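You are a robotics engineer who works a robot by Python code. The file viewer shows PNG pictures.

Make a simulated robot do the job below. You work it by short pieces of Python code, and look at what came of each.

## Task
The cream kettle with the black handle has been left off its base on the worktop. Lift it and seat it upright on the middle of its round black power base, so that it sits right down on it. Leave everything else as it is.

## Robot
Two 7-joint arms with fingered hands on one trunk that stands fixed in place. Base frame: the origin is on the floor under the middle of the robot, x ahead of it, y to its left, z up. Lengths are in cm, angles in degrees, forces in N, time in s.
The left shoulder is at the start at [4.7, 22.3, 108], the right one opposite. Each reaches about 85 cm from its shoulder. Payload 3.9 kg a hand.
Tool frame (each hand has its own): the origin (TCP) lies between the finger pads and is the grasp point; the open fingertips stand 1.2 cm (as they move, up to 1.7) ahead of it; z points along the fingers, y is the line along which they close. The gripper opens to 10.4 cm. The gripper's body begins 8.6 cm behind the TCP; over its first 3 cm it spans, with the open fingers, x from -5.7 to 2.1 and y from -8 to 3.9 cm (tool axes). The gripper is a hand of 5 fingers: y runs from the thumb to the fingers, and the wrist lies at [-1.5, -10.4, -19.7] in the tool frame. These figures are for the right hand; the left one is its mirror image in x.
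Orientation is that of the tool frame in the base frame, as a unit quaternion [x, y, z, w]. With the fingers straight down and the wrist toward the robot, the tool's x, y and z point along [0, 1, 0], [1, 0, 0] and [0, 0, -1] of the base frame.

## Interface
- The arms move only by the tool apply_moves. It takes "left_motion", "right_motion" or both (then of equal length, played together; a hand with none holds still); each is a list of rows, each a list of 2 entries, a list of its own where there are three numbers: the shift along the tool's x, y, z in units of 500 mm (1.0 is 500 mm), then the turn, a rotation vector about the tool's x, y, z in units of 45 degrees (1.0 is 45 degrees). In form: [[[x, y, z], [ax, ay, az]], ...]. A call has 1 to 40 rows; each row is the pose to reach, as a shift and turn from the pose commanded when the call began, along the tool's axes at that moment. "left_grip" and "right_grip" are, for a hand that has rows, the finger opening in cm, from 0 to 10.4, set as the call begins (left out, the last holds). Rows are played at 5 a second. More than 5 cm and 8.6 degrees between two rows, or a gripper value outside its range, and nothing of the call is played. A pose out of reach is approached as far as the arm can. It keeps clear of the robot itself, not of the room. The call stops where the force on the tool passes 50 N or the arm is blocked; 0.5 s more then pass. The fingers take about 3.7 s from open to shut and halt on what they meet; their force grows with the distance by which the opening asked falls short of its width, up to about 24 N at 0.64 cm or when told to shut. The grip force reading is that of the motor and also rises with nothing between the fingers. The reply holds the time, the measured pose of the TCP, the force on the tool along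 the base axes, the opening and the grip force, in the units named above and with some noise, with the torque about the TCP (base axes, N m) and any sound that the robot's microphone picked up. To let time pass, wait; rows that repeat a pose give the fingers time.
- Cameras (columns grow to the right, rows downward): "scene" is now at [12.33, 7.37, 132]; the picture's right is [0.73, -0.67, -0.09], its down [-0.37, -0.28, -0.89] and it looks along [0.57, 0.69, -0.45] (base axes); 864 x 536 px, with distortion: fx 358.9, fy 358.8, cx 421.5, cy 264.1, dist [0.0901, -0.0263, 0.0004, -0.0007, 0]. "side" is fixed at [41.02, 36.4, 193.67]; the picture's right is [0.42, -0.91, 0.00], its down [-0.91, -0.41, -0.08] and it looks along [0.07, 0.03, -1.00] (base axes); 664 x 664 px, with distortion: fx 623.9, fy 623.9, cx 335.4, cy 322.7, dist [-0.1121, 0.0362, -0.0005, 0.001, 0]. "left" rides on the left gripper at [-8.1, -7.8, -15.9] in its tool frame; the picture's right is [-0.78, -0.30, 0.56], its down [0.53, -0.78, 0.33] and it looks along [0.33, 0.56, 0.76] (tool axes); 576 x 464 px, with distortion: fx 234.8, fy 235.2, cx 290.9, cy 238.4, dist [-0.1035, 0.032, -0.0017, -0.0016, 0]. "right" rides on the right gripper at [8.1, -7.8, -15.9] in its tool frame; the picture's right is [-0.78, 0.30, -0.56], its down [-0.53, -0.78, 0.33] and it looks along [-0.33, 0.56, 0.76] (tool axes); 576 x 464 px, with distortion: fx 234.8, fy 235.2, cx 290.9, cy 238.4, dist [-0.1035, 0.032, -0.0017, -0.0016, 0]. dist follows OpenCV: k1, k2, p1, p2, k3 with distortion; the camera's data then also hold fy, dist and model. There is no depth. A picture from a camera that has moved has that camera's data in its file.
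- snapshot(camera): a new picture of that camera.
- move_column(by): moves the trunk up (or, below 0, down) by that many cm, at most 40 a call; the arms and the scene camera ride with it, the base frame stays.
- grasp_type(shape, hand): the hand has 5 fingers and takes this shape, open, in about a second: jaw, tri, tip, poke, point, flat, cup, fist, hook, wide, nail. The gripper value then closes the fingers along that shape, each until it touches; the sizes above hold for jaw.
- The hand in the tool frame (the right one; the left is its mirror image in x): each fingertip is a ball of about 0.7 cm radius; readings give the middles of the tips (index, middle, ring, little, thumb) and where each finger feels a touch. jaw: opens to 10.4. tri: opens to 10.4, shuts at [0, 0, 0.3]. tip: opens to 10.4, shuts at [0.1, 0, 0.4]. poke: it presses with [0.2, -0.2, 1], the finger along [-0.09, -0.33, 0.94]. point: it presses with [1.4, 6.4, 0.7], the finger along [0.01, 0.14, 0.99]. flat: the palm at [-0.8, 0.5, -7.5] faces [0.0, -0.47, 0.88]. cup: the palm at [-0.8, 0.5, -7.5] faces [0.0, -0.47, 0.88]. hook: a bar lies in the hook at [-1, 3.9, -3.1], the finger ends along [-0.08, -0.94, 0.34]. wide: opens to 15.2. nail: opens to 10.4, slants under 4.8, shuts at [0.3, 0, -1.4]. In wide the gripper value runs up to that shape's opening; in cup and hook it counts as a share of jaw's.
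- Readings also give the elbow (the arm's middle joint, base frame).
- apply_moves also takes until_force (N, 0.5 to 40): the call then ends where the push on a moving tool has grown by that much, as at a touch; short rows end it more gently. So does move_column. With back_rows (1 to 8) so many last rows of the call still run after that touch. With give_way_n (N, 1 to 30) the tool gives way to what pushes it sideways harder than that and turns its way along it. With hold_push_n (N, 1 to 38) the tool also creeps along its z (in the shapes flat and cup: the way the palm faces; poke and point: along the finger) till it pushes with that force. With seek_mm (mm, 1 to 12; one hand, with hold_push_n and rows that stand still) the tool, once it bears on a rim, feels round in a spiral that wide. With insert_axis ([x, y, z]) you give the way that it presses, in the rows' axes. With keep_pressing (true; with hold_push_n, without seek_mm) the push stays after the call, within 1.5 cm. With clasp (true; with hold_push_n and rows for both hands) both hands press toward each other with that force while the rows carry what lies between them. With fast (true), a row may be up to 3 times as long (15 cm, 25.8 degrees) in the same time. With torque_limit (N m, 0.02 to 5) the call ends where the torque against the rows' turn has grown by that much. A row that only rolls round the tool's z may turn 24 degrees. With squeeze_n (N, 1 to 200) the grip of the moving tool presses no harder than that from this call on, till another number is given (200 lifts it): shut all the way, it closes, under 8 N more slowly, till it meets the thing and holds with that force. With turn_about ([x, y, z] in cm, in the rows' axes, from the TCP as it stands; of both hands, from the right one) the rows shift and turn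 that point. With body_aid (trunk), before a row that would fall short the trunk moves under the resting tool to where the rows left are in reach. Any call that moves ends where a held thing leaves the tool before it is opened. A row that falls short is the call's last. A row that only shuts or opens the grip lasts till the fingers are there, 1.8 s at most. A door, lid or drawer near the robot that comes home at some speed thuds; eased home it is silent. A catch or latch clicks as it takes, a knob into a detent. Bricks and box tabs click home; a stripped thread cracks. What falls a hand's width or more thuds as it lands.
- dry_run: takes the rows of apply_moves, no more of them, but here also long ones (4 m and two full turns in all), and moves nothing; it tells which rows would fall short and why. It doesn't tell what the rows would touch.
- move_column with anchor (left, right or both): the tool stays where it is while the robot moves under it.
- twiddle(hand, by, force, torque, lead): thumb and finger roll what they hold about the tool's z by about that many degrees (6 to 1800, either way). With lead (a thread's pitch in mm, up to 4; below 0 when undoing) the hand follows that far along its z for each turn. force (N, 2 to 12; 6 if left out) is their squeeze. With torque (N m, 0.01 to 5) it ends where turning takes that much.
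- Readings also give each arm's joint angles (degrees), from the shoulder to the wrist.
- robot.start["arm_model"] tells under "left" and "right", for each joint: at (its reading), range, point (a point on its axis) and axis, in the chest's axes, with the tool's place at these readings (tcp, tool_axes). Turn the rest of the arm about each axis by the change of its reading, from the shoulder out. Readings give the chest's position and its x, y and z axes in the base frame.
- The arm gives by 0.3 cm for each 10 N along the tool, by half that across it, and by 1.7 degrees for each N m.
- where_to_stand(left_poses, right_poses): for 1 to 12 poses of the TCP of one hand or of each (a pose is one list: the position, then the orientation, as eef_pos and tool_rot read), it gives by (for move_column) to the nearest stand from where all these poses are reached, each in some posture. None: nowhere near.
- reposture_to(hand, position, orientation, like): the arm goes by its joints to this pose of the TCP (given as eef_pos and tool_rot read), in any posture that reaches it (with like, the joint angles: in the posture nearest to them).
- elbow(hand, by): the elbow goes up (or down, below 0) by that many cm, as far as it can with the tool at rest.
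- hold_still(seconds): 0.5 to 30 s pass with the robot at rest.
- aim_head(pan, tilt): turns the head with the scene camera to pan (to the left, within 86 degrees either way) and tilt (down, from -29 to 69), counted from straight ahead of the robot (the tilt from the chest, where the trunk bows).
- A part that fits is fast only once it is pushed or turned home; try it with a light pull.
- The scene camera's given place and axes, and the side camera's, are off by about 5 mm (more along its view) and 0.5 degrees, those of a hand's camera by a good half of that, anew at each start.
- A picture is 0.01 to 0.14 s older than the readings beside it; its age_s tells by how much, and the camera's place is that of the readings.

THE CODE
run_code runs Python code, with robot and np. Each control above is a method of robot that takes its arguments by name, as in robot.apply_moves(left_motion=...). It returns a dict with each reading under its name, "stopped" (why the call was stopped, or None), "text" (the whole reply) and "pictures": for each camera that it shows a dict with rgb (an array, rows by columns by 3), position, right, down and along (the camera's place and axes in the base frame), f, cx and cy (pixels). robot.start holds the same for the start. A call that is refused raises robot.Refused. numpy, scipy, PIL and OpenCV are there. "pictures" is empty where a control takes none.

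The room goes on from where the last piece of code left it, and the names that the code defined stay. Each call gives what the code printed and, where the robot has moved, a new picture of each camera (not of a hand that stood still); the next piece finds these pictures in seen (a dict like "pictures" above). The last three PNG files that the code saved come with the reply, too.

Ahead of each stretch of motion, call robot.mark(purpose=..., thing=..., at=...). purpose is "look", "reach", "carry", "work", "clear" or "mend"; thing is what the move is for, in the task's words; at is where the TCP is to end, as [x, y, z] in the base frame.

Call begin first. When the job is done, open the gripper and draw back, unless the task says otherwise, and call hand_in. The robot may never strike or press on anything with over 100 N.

Request:
begin()

```text
The code runs in /workdir/runs/start0.
clock: 0.0
left_eef_pos: [27.28, 39.46, 117.79]
left_tool_rot: [0.707, 0.708, 0.0, 0.001]
left_wrist_force: [-1.3, -0.2, 0.5]
left_wrist_torque: [0.01, -0.01, -0.01]
left_grip_width: 10.37
left_finger_force: 0.2
left_shape: jaw
left_fingertips: [[-0.59, 5.82, 0.32], [1.08, 5.9, 0.42], [2.7, 5.96, -0.03], [4.41, 5.69, -1.86], [0.04, -5.92, 0.27]]
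left_joint angles: [54.8, 123.4, -1.5, 115.7, 123.8, -84.7, 20.5]
left_elbow: [-7.22, 49.99, 121.87]
right_eef_pos: [36.64, 3.87, 118.48]
right_tool_rot: [0.707, 0.707, -0.002, 0.0]
right_wrist_force: [-0.2, -0.1, 0.1]
right_wrist_torque: [0.0, -0.03, -0.04]
right_grip_width: 10.38
right_finger_force: 0.0
right_shape: jaw
right_fingertips: [[0.58, 5.72, 0.23], [-1.07, 5.92, 0.37], [-2.76, 5.92, 0.03], [-4.34, 5.68, -1.94], [-0.02, -5.92, 0.23]]
right_joint angles: [134.1, 9.8, -69.2, 97.7, -87.3, 110.6, -91.7]
right_elbow: [30.33, -26.13, 128.26]
trunk travel left (down, up): [-20.2, 19.0]
chest position: [0.63, 0.29, 108.57]
chest axes: [[0.9916, 0.0001, -0.1291], [-0.0004, 1.0, -0.0019], [0.1291, 0.0019, 0.9916]]
head pan, tilt: [47.7, 21.9]
at 0 s; pictures: scene, right, left, side
```

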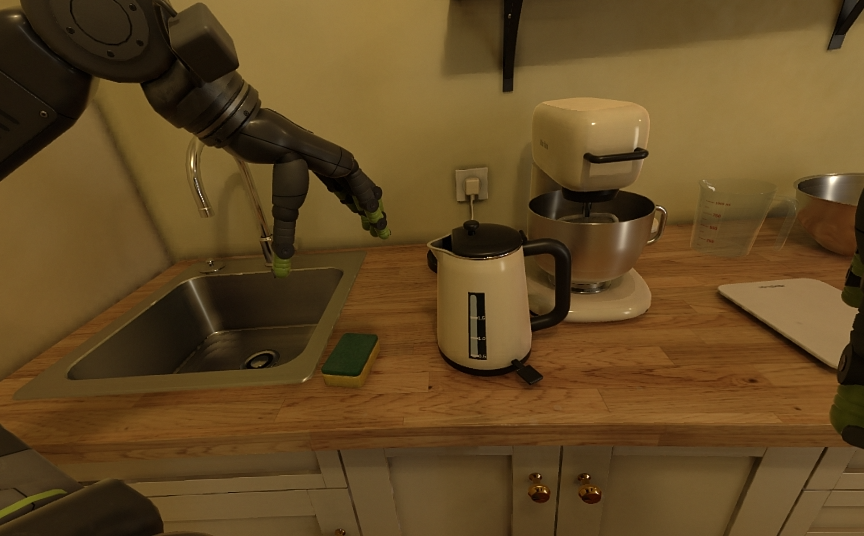

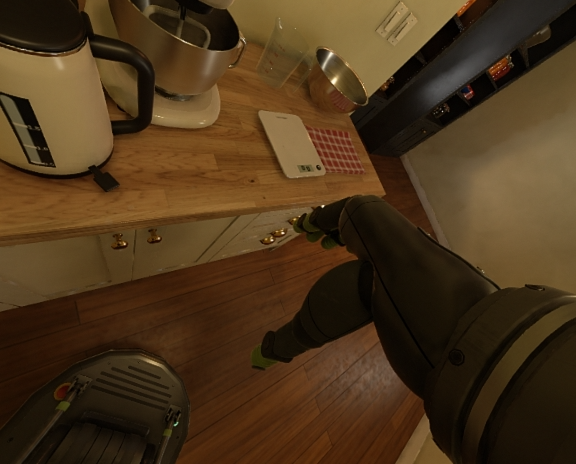

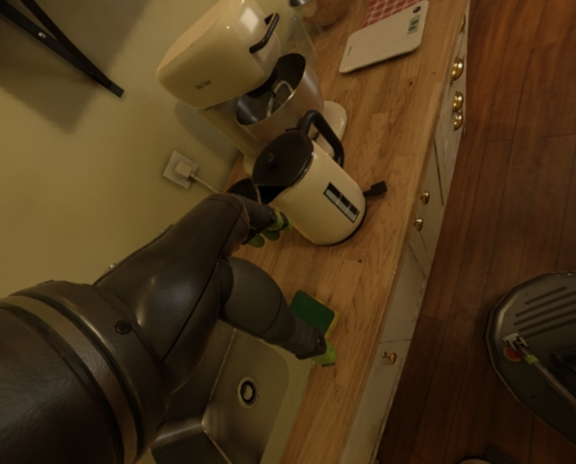

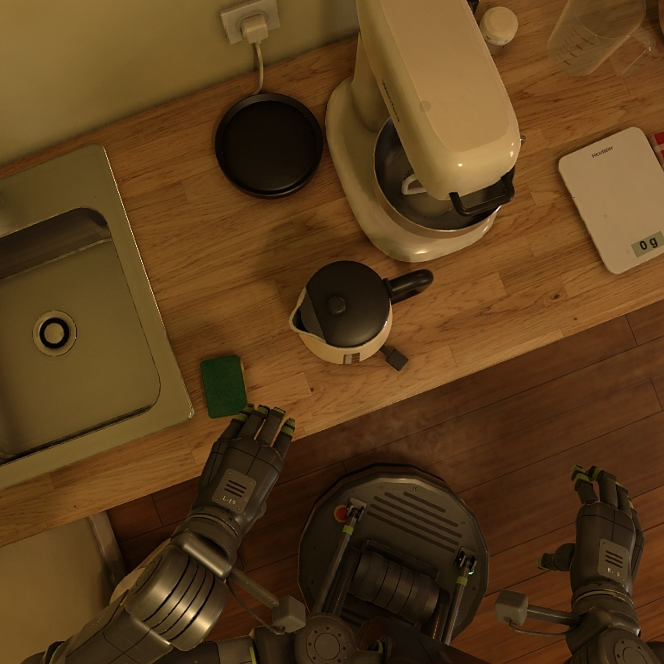

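```python
import numpy as np, cv2, json
from PIL import Image
S=robot.start
print(S.keys())
P=S['pictures']
for k,v in P.items():
    print(k,{a:(b if a!='rgb' else b.shape) for a,b in v.items()})
print(json.dumps(S['arm_model'],default=lambda x:np.array(x).tolist()))
def crop(p,box,s,name,gain=1.0):
    im=p['rgb'][box[1]:box[3],box[0]:box[2]]
    im=cv2.resize(im,None,fx=s,fy=s,interpolation=cv2.INTER_CUBIC)
    im=(255*(im/255.)**(1/gain)).clip(0,255).astype(np.uint8)
    Image.fromarray(im).save(name)
crop(P['side'],(190,60,470,400),3.5,'a.png',1.5)
crop(P['scene'],(400,190,620,400),5,'b.png',1.5)
crop(P['right'],(0,0,230,210),4.5,'c.png',1.5)
```

```text
dict_keys(['stopped', 'text', 'clock', 'left_eef_pos', 'left_tool_rot', 'left_wrist_force', 'left_wrist_torque', 'left_grip_width', 'left_finger_force', 'left_shape', 'left_fingertips', 'left_joint angles', 'left_elbow', 'right_eef_pos', 'right_tool_rot', 'right_wrist_force', 'right_wrist_torque', 'right_grip_width', 'right_finger_force', 'right_shape', 'right_fingertips', 'right_joint angles', 'right_elbow', 'trunk travel left (down, up)', 'chest position', 'chest axes', 'head pan, tilt', 'pictures', 'arm_model'])
scene {'position': array([ 12.33,   7.37, 132.  ]), 'right': array([ 0.7342, -0.6724, -0.0942]), 'down': array([-0.3682, -0.2777, -0.8873]), 'along': array([ 0.5704,  0.6862, -0.4514]), 'f': 358.9, 'cx': 421.5, 'cy': 264.1, 'fy': 358.8, 'dist': array([ 0.0901, -0.0263,  0.0004, -0.0007,  0.    ]), 'model': 'radial', 'age_s': 0.089, 'rgb': (536, 864, 3)}
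right {'position': array([ 28.81,  12.  , 134.6 ]), 'right': array([ 0.2989, -0.7748,  0.557 ]), 'down': array([-0.7766, -0.5368, -0.3298]), 'along': array([ 0.5546, -0.334 , -0.7621]), 'f': 234.8, 'cx': 290.9, 'cy': 238.4, 'fy': 235.2, 'dist': array([-0.1035,  0.032 , -0.0017, -0.0016,  0.    ]), 'model': 'radial', 'age_s': 0.102, 'rgb': (464, 576, 3)}
left {'position': array([ 19.72,  31.3 , 133.81]), 'right': array([-0.2937, -0.7773, -0.5564]), 'down': array([-0.7773,  0.533 , -0.3343]), 'along': array([ 0.5563,  0.3343, -0.7608]), 'f': 234.8, 'cx': 290.9, 'cy': 238.4, 'fy': 235.2, 'dist': array([-0.1035,  0.032 , -0.0017, -0.0016,  0.    ]), 'model': 'radial', 'age_s': 0.079, 'rgb': (464, 576, 3)}
side {'position': array([ 41.02,  36.4 , 193.67]), 'right': array([ 0.4154, -0.9096,  0.    ]), 'down': array([-0.9067, -0.4141, -0.0798]), 'along': array([ 0.0726,  0.0332, -0.9968]), 'f': 623.9, 'cx': 335.4, 'cy': 322.7, 'fy': 623.9, 'dist': array([-0.1121,  0.0362, -0.0005,  0.001 ,  0.    ]), 'model': 'radial', 'age_s': 0.108, 'rgb': (664, 664, 3)}
{"left": {"at": [54.77, 123.39, -1.54, 115.72, 123.83, -84.65, 20.52], "range": [[-66.0, 170.0], [-23.0, 147.0], [-147.0, 147.0], [2.0, 144.0], [-164.0, 164.0], [-115.0, 115.0], [-172.0, 172.0]], "point": [[4.01, 15.15, 0.09], [4.01, 22.1, 0.1], [-0.41, 30.3, 3.24], [-9.53, 49.46, 12.17], [-2.75, 47.58, 19.1], [12.29, 40.39, 31.14], [16.14, 40.41, 27.21]], "axis": [[0.0002, -1.0, -0.0019], [0.577, -0.0014, 0.8167], [0.4497, -0.8343, -0.3191], [0.666, 0.5512, -0.5026], [-0.7313, 0.35, -0.5854], [-0.2489, -0.9361, -0.2487], [-0.7004, -0.0034, 0.7137]], "slides": [false, false, false, false, false, false, false], "tcp": [25.21, 38.97, 12.93], "tool_axes": [[-0.0014, 1.0, 0.0034], [0.9915, 0.001, 0.1298], [0.1298, 0.0035, -0.9915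]]}, "right": {"at": [134.13, 9.83, -69.16, 97.68, -87.33, 110.55, -91.72], "range": [[-66.0, 170.0], [-23.0, 147.0], [-147.0, 147.0], [2.0, 144.0], [-164.0, 164.0], [-115.0, 115.0], [-172.0, 172.0]], "point": [[4.02, -15.56, 0.03], [4.02, -22.51, 0.02], [10.97, -24.2, 6.76], [26.93, -26.3, 23.22], [26.1, -17.35, 27.32], [21.44, 1.87, 32.94], [25.28, 1.89, 29.0]], "axis": [[0.0002, -1.0, -0.0019], [0.6961, 0.0015, -0.7179], [0.7074, -0.1719, 0.6856], [-0.6941, -0.3519, 0.628], [-0.2267, 0.9349, 0.2733], [-0.7149, 0.0309, -0.6986], [0.699, 0.003, -0.7151]], "slides": [false, false, false, false, false, false, false], "tcp": [34.32, 3.44, 14.71], "tool_axes": [[-0.0015, 1.0, 0.0028], [0.9918, 0.0011, 0.1278], [0.1278, 0.0029, -0.9918]]}}
at 0 s; pictures: a.png, b.png, c.png
```

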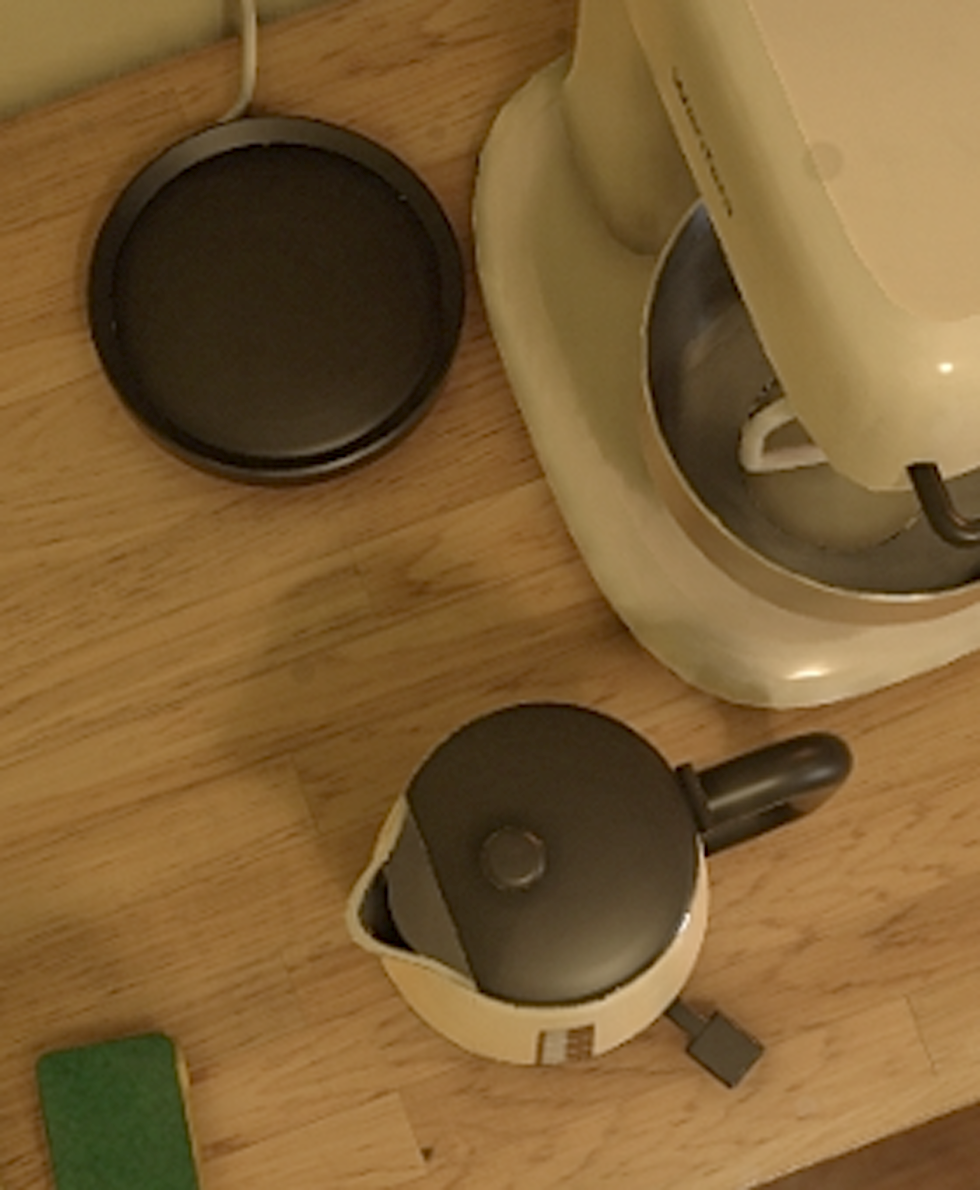

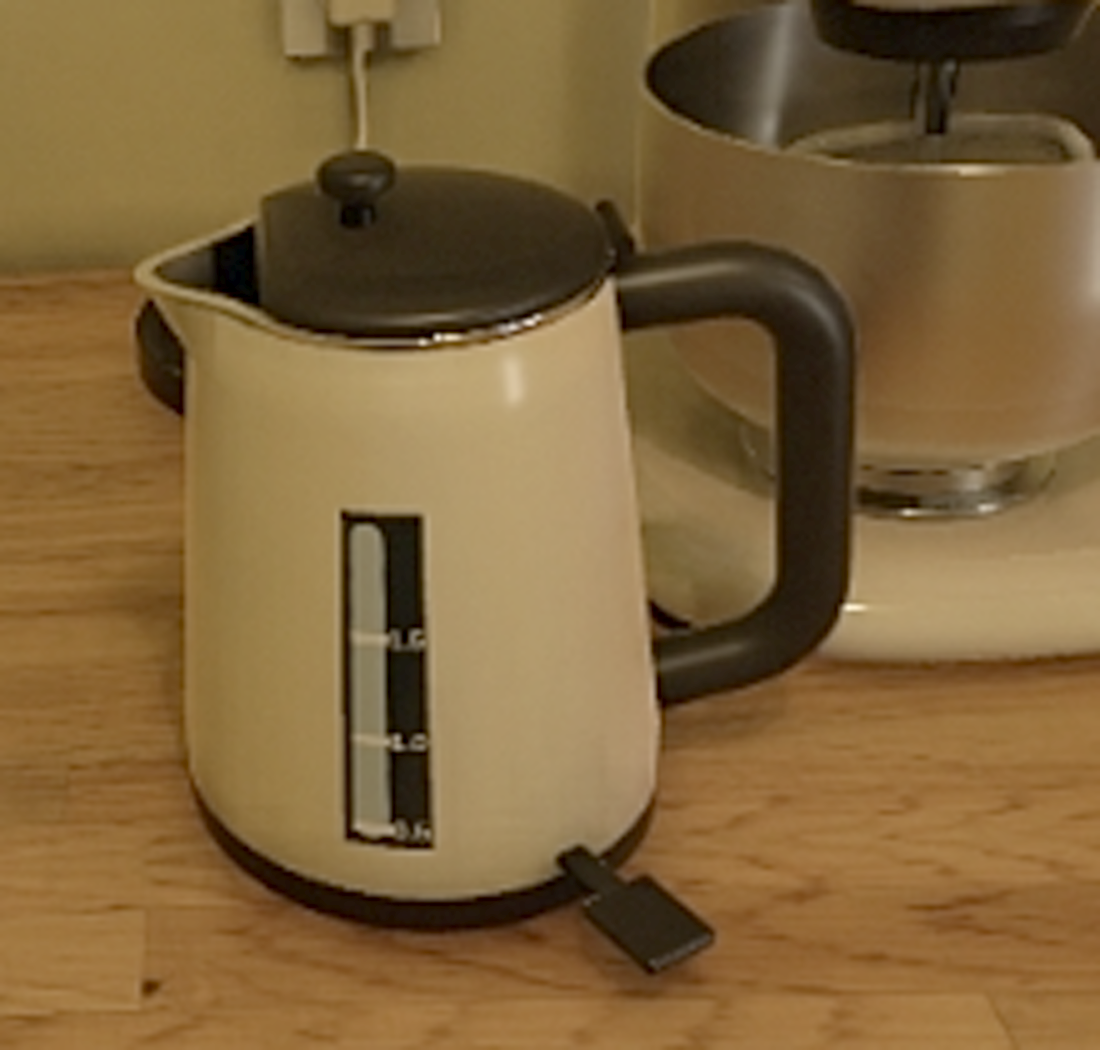

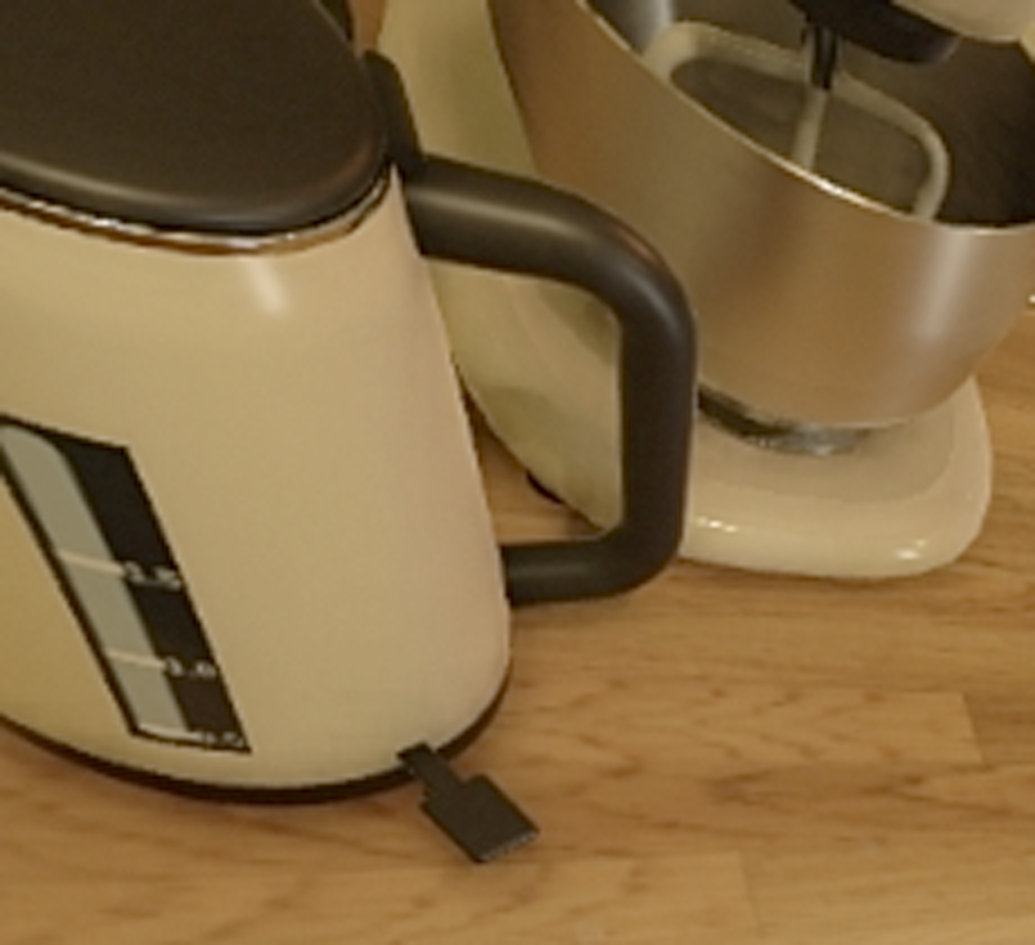

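```python
from scipy.spatial.transform import Rotation as Rot
from scipy.optimize import least_squares
np.set_printoptions(precision=2,suppress=True,linewidth=150)
def KR(p):
    K=np.array([[p['f'],0,p['cx']],[0,p.get('fy',p['f']),p['cy']],[0,0,1]])
    R=np.array([p['right'],p['down'],p['along']])
    return K,R
def ray(p,uv):
    K,R=KR(p)
    n=cv2.undistortPointsIter(np.array([[uv]],float),K,np.array(p['dist']),None,None,(3,100,1e-9))[0,0]
    d=R.T@np.array([n[0],n[1],1]);return np.array(p['position']),d/np.linalg.norm(d)
def proj(p,X):
    K,R=KR(p);X=np.atleast_2d(np.array(X,float))
    c=(X-p['position'])@R.T
    return cv2.projectPoints(c,np.zeros(3),np.zeros(3),K,np.array(p['dist']))[0][:,0]
def tri(obs):
    A=np.zeros((3,3));b=np.zeros(3)
    rs=[ray(p,uv) for p,uv in obs]
    for o,d in rs:
        M=np.eye(3)-np.outer(d,d);A+=M;b+=M@o
    X=np.linalg.solve(A,b)
    return X,np.array([np.linalg.norm(np.cross(X-o,d)) for o,d in rs])
def onz(p,uv,z):
    o,d=ray(p,uv);return o+d*(z-o[2])/d[2]
sd=lambda x,y:(P['side'],(190+(x+.5)/3.5-.5,60+(y+.5)/3.5-.5))
sc=lambda x,y:(P['scene'],(400+(x+.5)/5-.5,190+(y+.5)/5-.5))
rt=lambda x,y:(P['right'],((x+.5)/4.5-.5,(y+.5)/4.5-.5))
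print('knot',tri([sd(427,1154),sc(150,988)]))
print('lever c1',tri([sd(733,1087),sc(654,970),rt(480,860)]))
print('lever c2',tri([sd(763,1049),sc(714,936),rt(538,830)]))
print('knob',tri([sd(513,857),sc(356,172)]))
print('plank corner',tri([sd(905,995),rt(963,693)]))
print('spout',tri([sd(349,922),sc(137,272)]))
crop(P['left'],(210,90,410,270),5,'a.png',1.5)
crop(P['side'],(200,80,340,210),7,'b.png',1.8)
crop(P['side'],(280,240,450,380),6,'c.png',1.8)
```

```text
knot (array([37.09, 38.65, 91.27]), array([0.23, 0.23]))
lever c1 (array([45.66, 27.16, 93.48]), array([0.13, 0.13, 0.06]))
lever c2 (array([47.82, 26.61, 93.5 ]), array([0.14, 0.11, 0.1 ]))
knob (array([ 49.18,  39.88, 113.04]), array([0.13, 0.13]))
plank corner (array([ 52.78,  19.84, 105.56]), array([3.91, 3.91]))
spout (array([ 44.6 ,  44.66, 110.33]), array([0.16, 0.16]))
at 0 s; pictures: a.png, b.png, c.png
```

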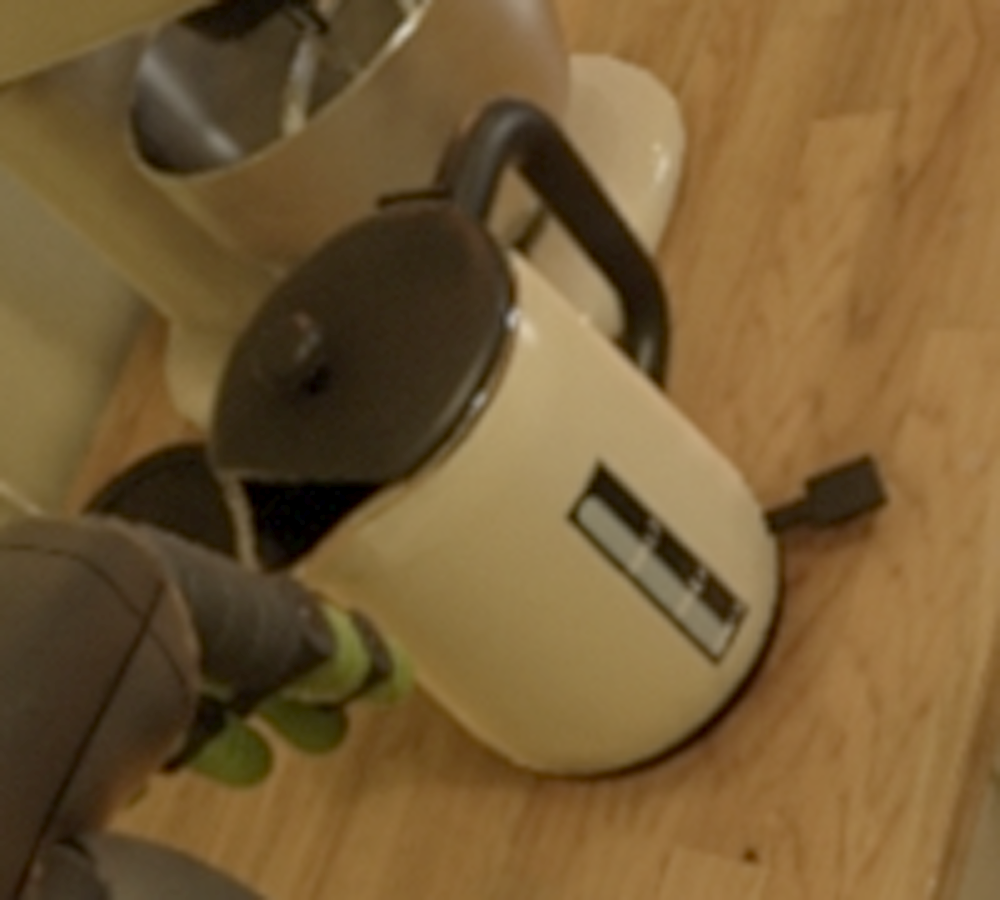

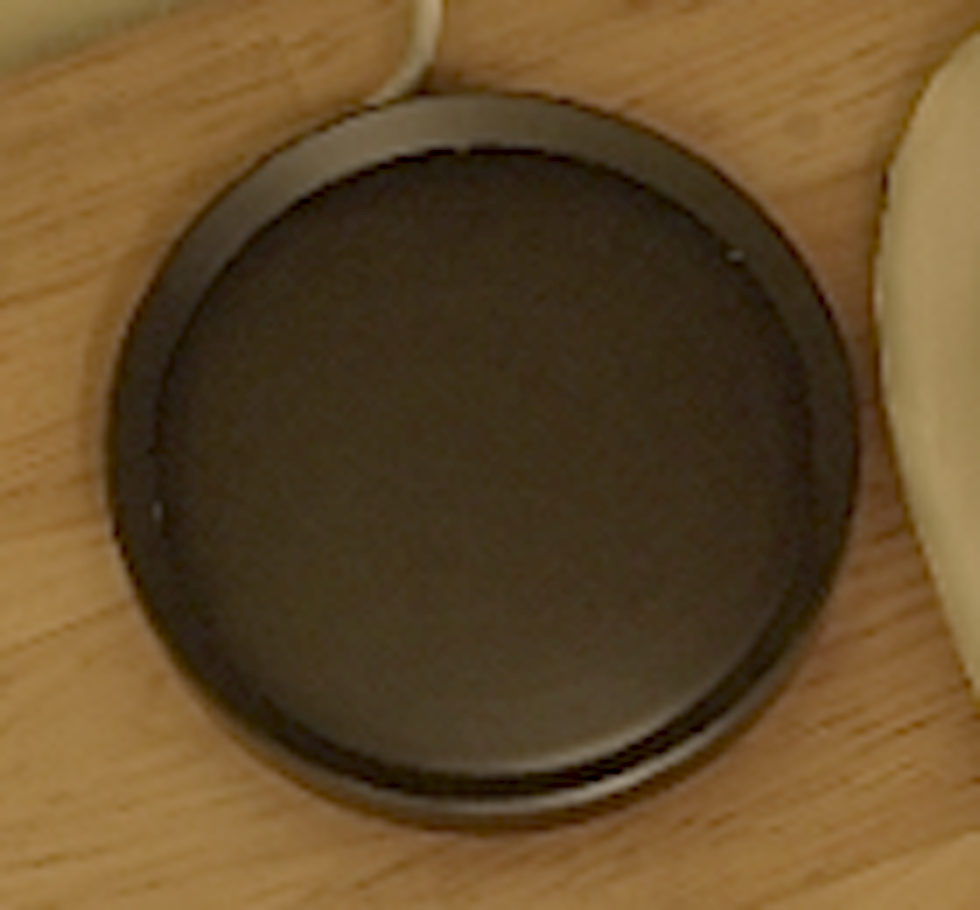

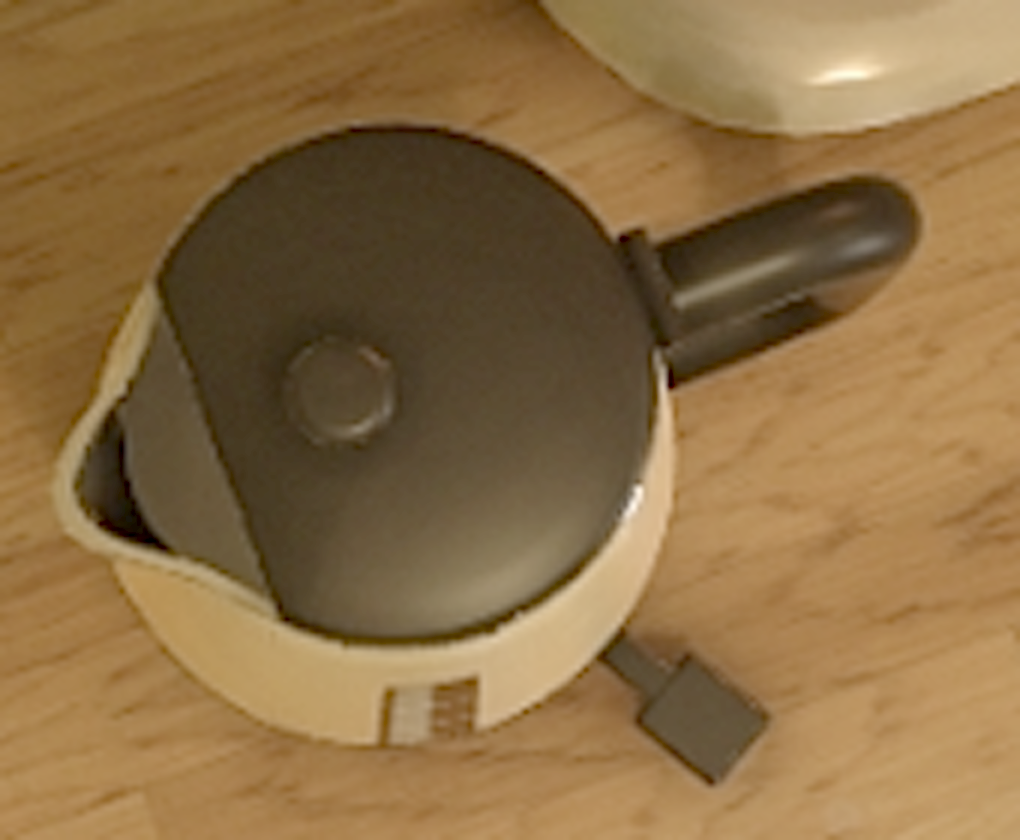

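```python
def tool(S,h='left'):
    return np.array(S[h+'_eef_pos']),Rot.from_quat(S[h+'_tool_rot']).as_matrix()
def overlay(p,box,s,name,pts=(),lines=(),gain=1.6):
    im=p['rgb'][box[1]:box[3],box[0]:box[2]]
    im=cv2.resize(im,None,fx=s,fy=s,interpolation=cv2.INTER_CUBIC)
    im=np.ascontiguousarray((255*(im/255.)**(1/gain)).clip(0,255).astype(np.uint8))
    f=lambda X:((proj(p,X)-box[:2]+.5)*s-.5)
    for X in pts:
        u=f(X)[0];cv2.circle(im,(int(round(u[0])),int(round(u[1]))),3,(255,0,0),-1)
    cols=[(0,255,255),(255,0,255),(0,255,0),(255,255,0),(80,120,255)]
    for i,L in enumerate(lines):
        u=f(L);cv2.polylines(im,[np.round(u*16).astype(np.int32)],False,cols[i%5],1,cv2.LINE_AA,4)
    Image.fromarray(im).save(name)
p0,R0=tool(S)
tips=[p0+R0@np.array(t) for t in S['left_fingertips']]
pr,Rr=tool(S,'right')
tipsr=[pr+Rr@np.array(t) for t in S['right_fingertips']]
a=np.linspace(0,2*np.pi,73)
grid=[np.array([p0+R0@np.array([0,y,z]) for z in np.linspace(-14,2,9)]) for y in range(-8,9,4)]+[np.array([p0+R0@np.array([0,y,z]) for y in np.linspace(-8,8,9)]) for z in range(-12,1,4)]
overlay(P['scene'],(200,70,420,300),4.5,'a.png',tips,grid+[np.array([p0+R0@np.array([0,5.2*np.cos(t),5.2*np.sin(t)]) for t in a])],gain=2)
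overlay(P['side'],(150,380,664,664),2.2,'b.png',tips+tipsr,gain=1.8)
crop(P['scene'],(420,0,700,340),3,'c.png',1.5)
```

```text
at 0 s; pictures: a.png, b.png, c.png
```

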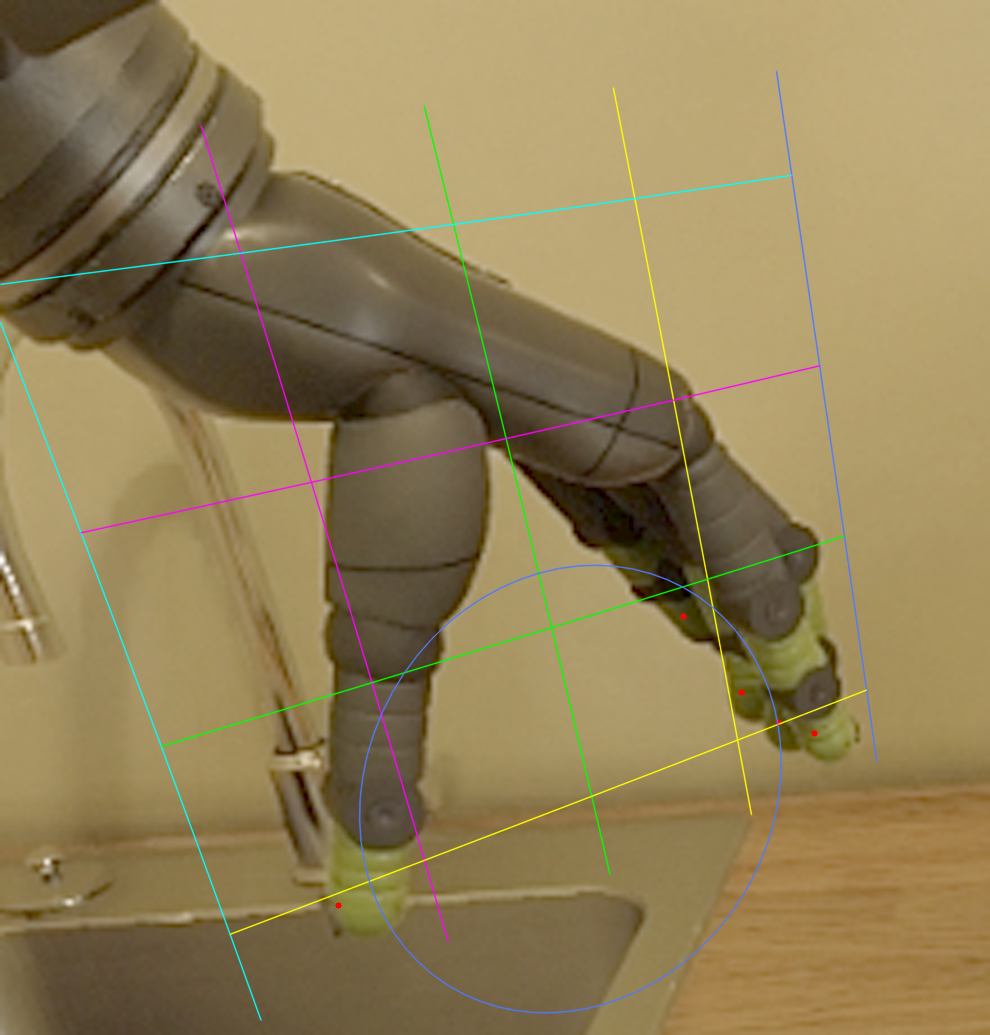

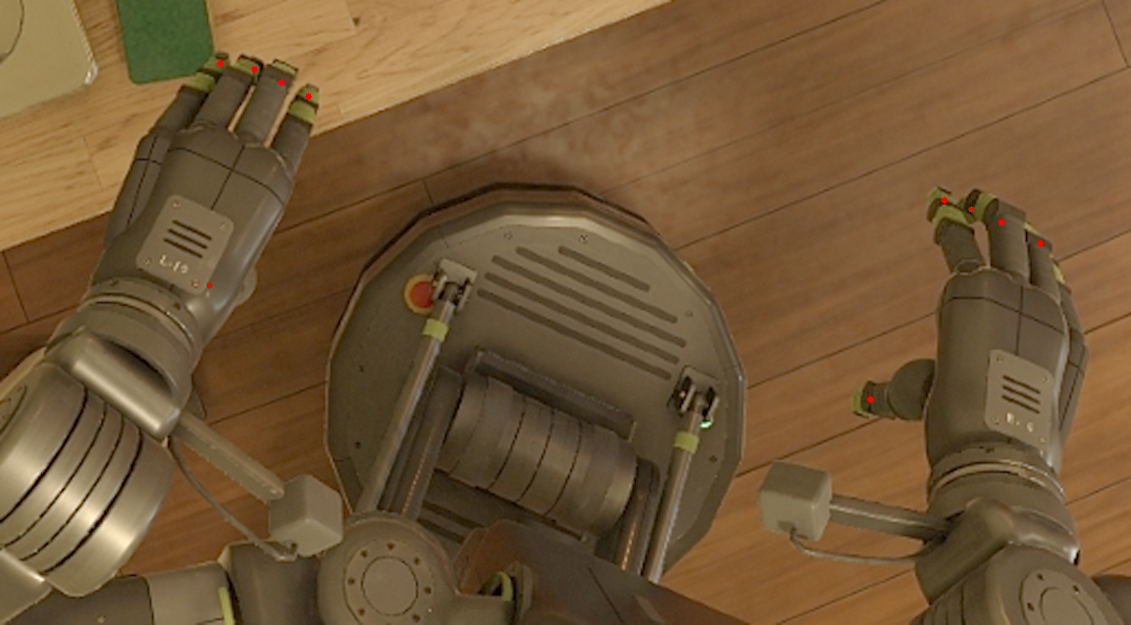

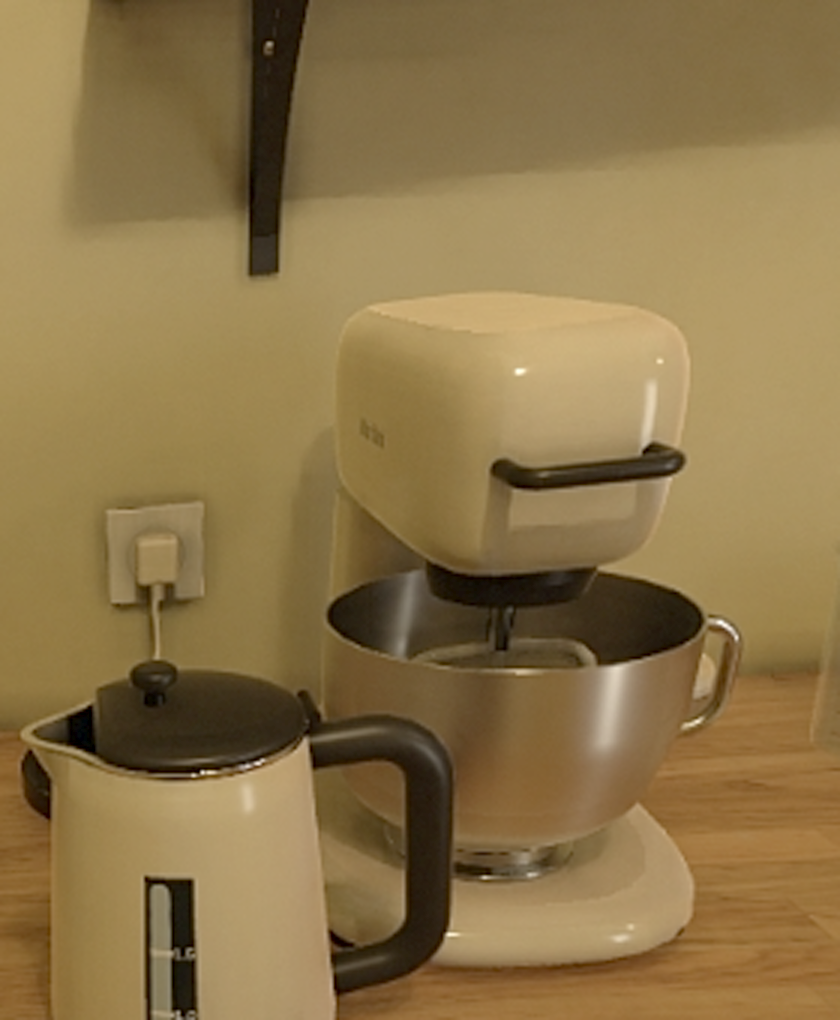

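```python
# average a few still pictures to reduce grain
def avg(cam,n=4):
    ps=[robot.snapshot(camera=cam)['pictures'][cam] for _ in range(n)]
    q=dict(ps[-1]);q['rgb']=np.mean([p['rgb'] for p in ps],0).round().astype(np.uint8)
    for k in ('position','right','down','along'): q[k]=np.mean([p[k] for p in ps],0)
    return q
A={c:avg(c) for c in ('scene','side','left','right')}
for c in A: print(c,A[c]['position'],A[c]['along'])
crop(A['side'],(0,0,664,560),2,'a.png',1.5)
crop(A['scene'],(220,70,864,520),2.4,'b.png',1.5)
crop(A['right'],(0,0,420,280),3.4,'c.png',1.5)
```

```text
scene [ 12.33   7.37 132.  ] [ 0.57  0.69 -0.45]
side [ 41.02  36.4  193.67] [ 0.07  0.03 -1.  ]
left [ 19.72  31.3  133.81] [ 0.56  0.33 -0.76]
right [ 28.81  12.   134.6 ] [ 0.55 -0.33 -0.76]
at 0 s; pictures: a.png, b.png, c.png
```

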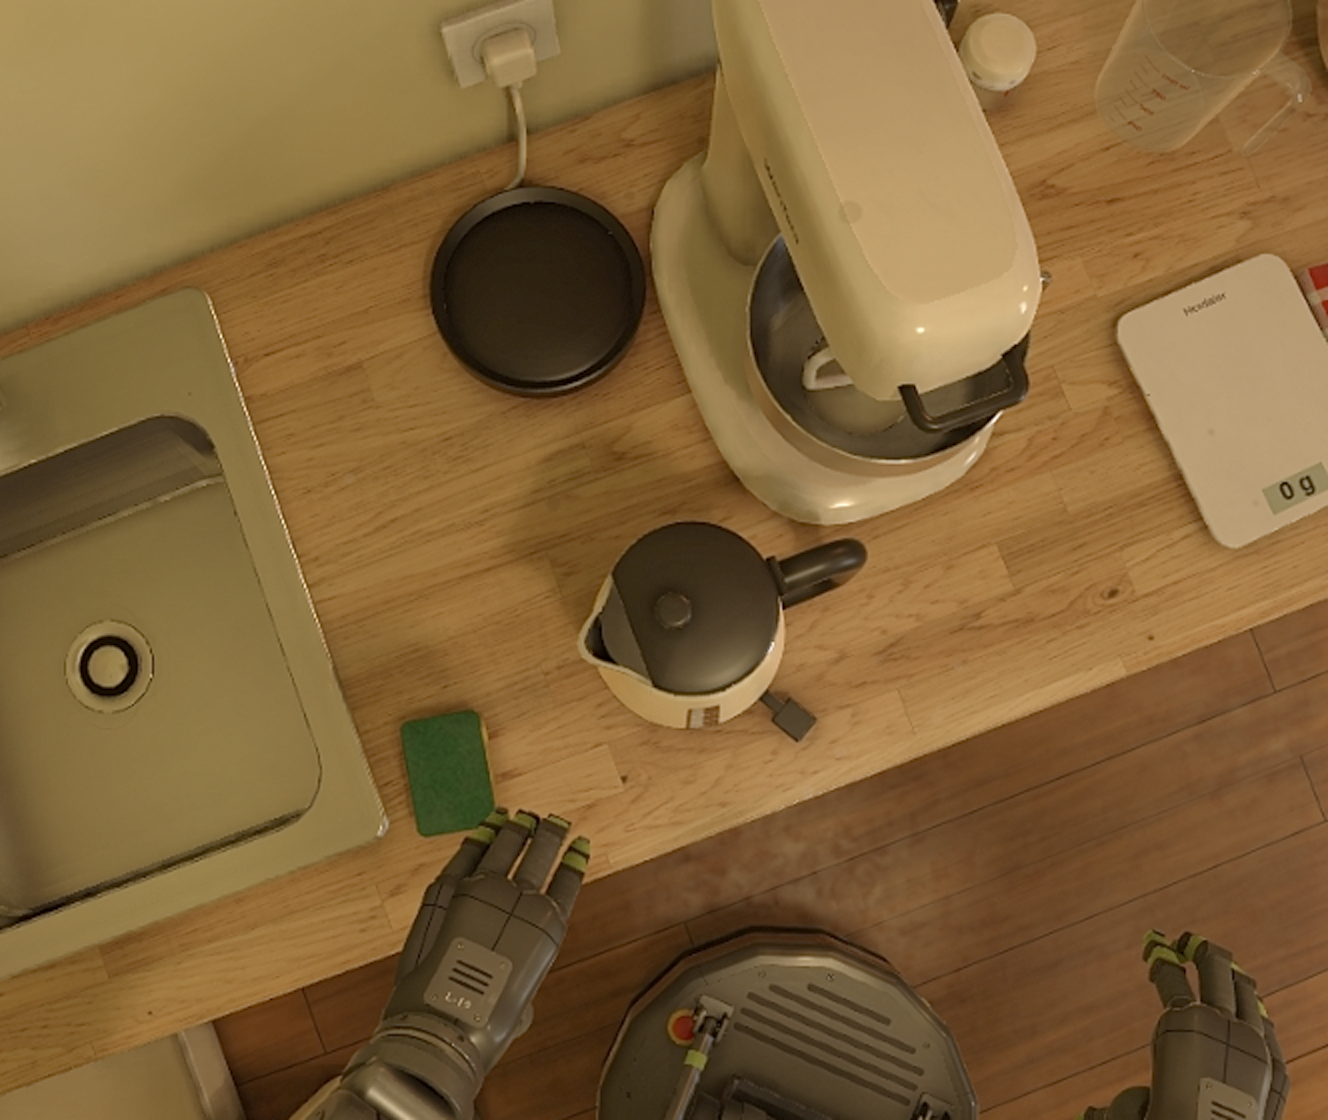

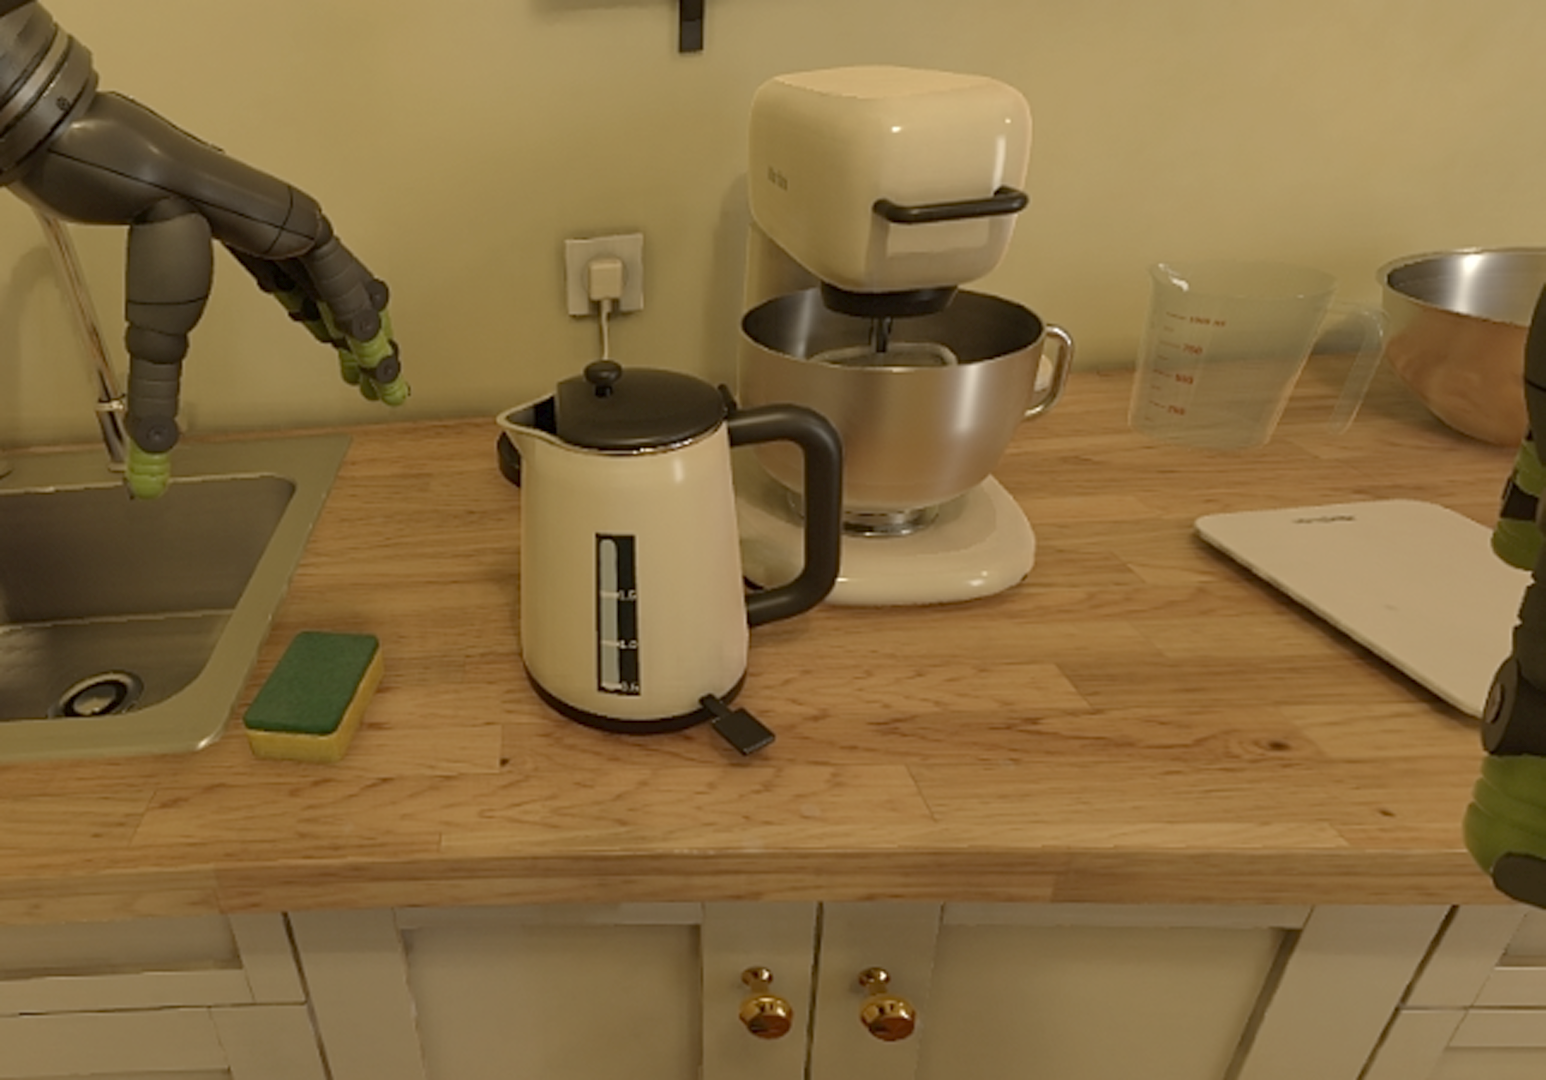

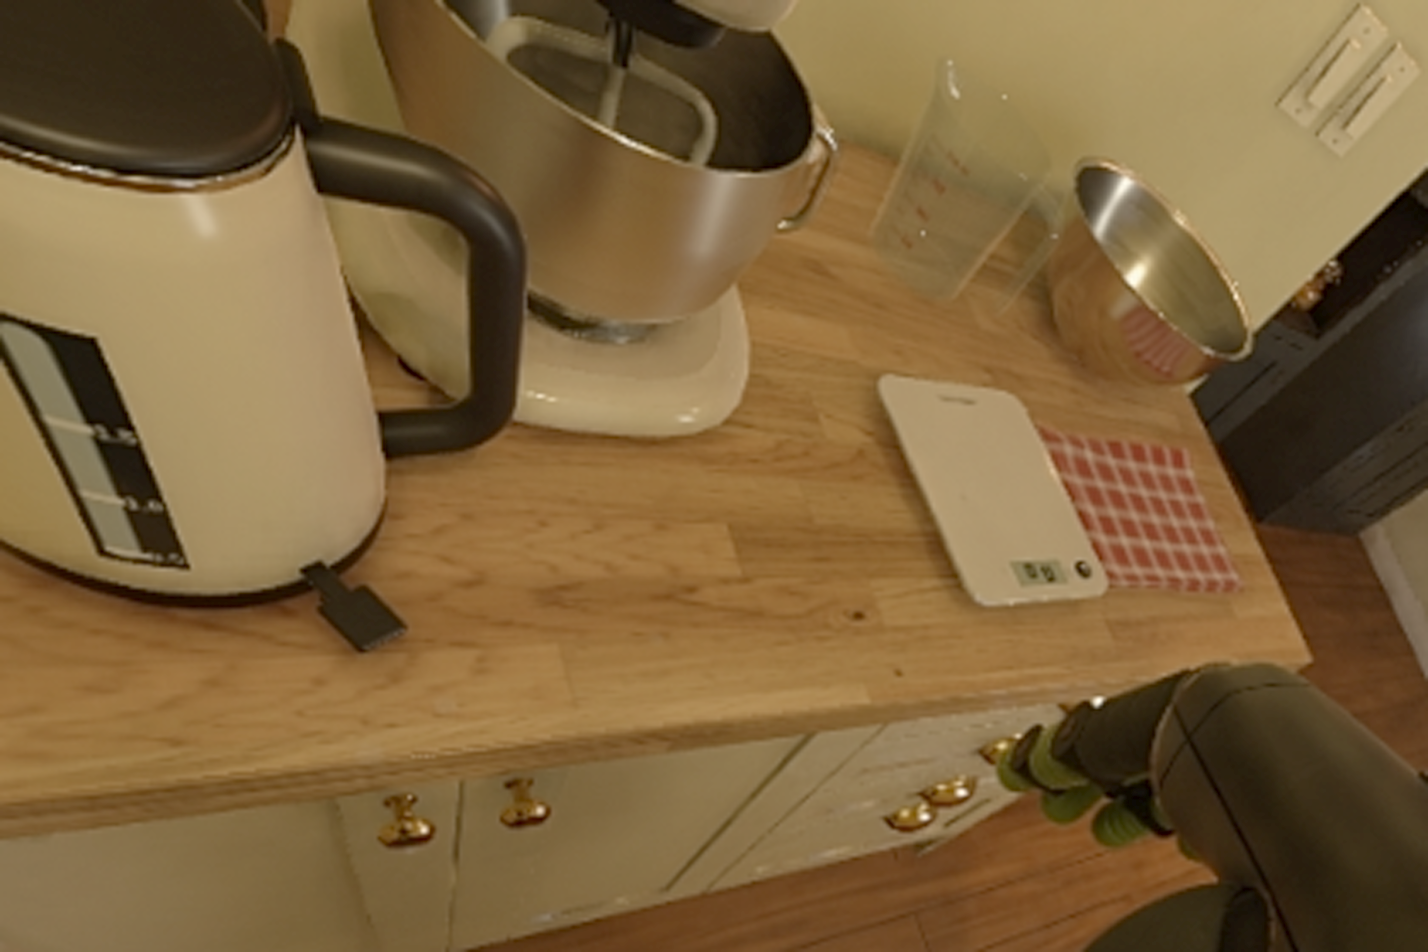

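```python
crop(A['left'],(140,0,480,420),3,'a.png',1.5)
crop(A['side'],(310,60,540,290),4.5,'b.png',1.6)
crop(A['right'],(230,170,500,400),4,'c.png',2.2)
```

```text
at 0 s; pictures: a.png, b.png, c.png
```

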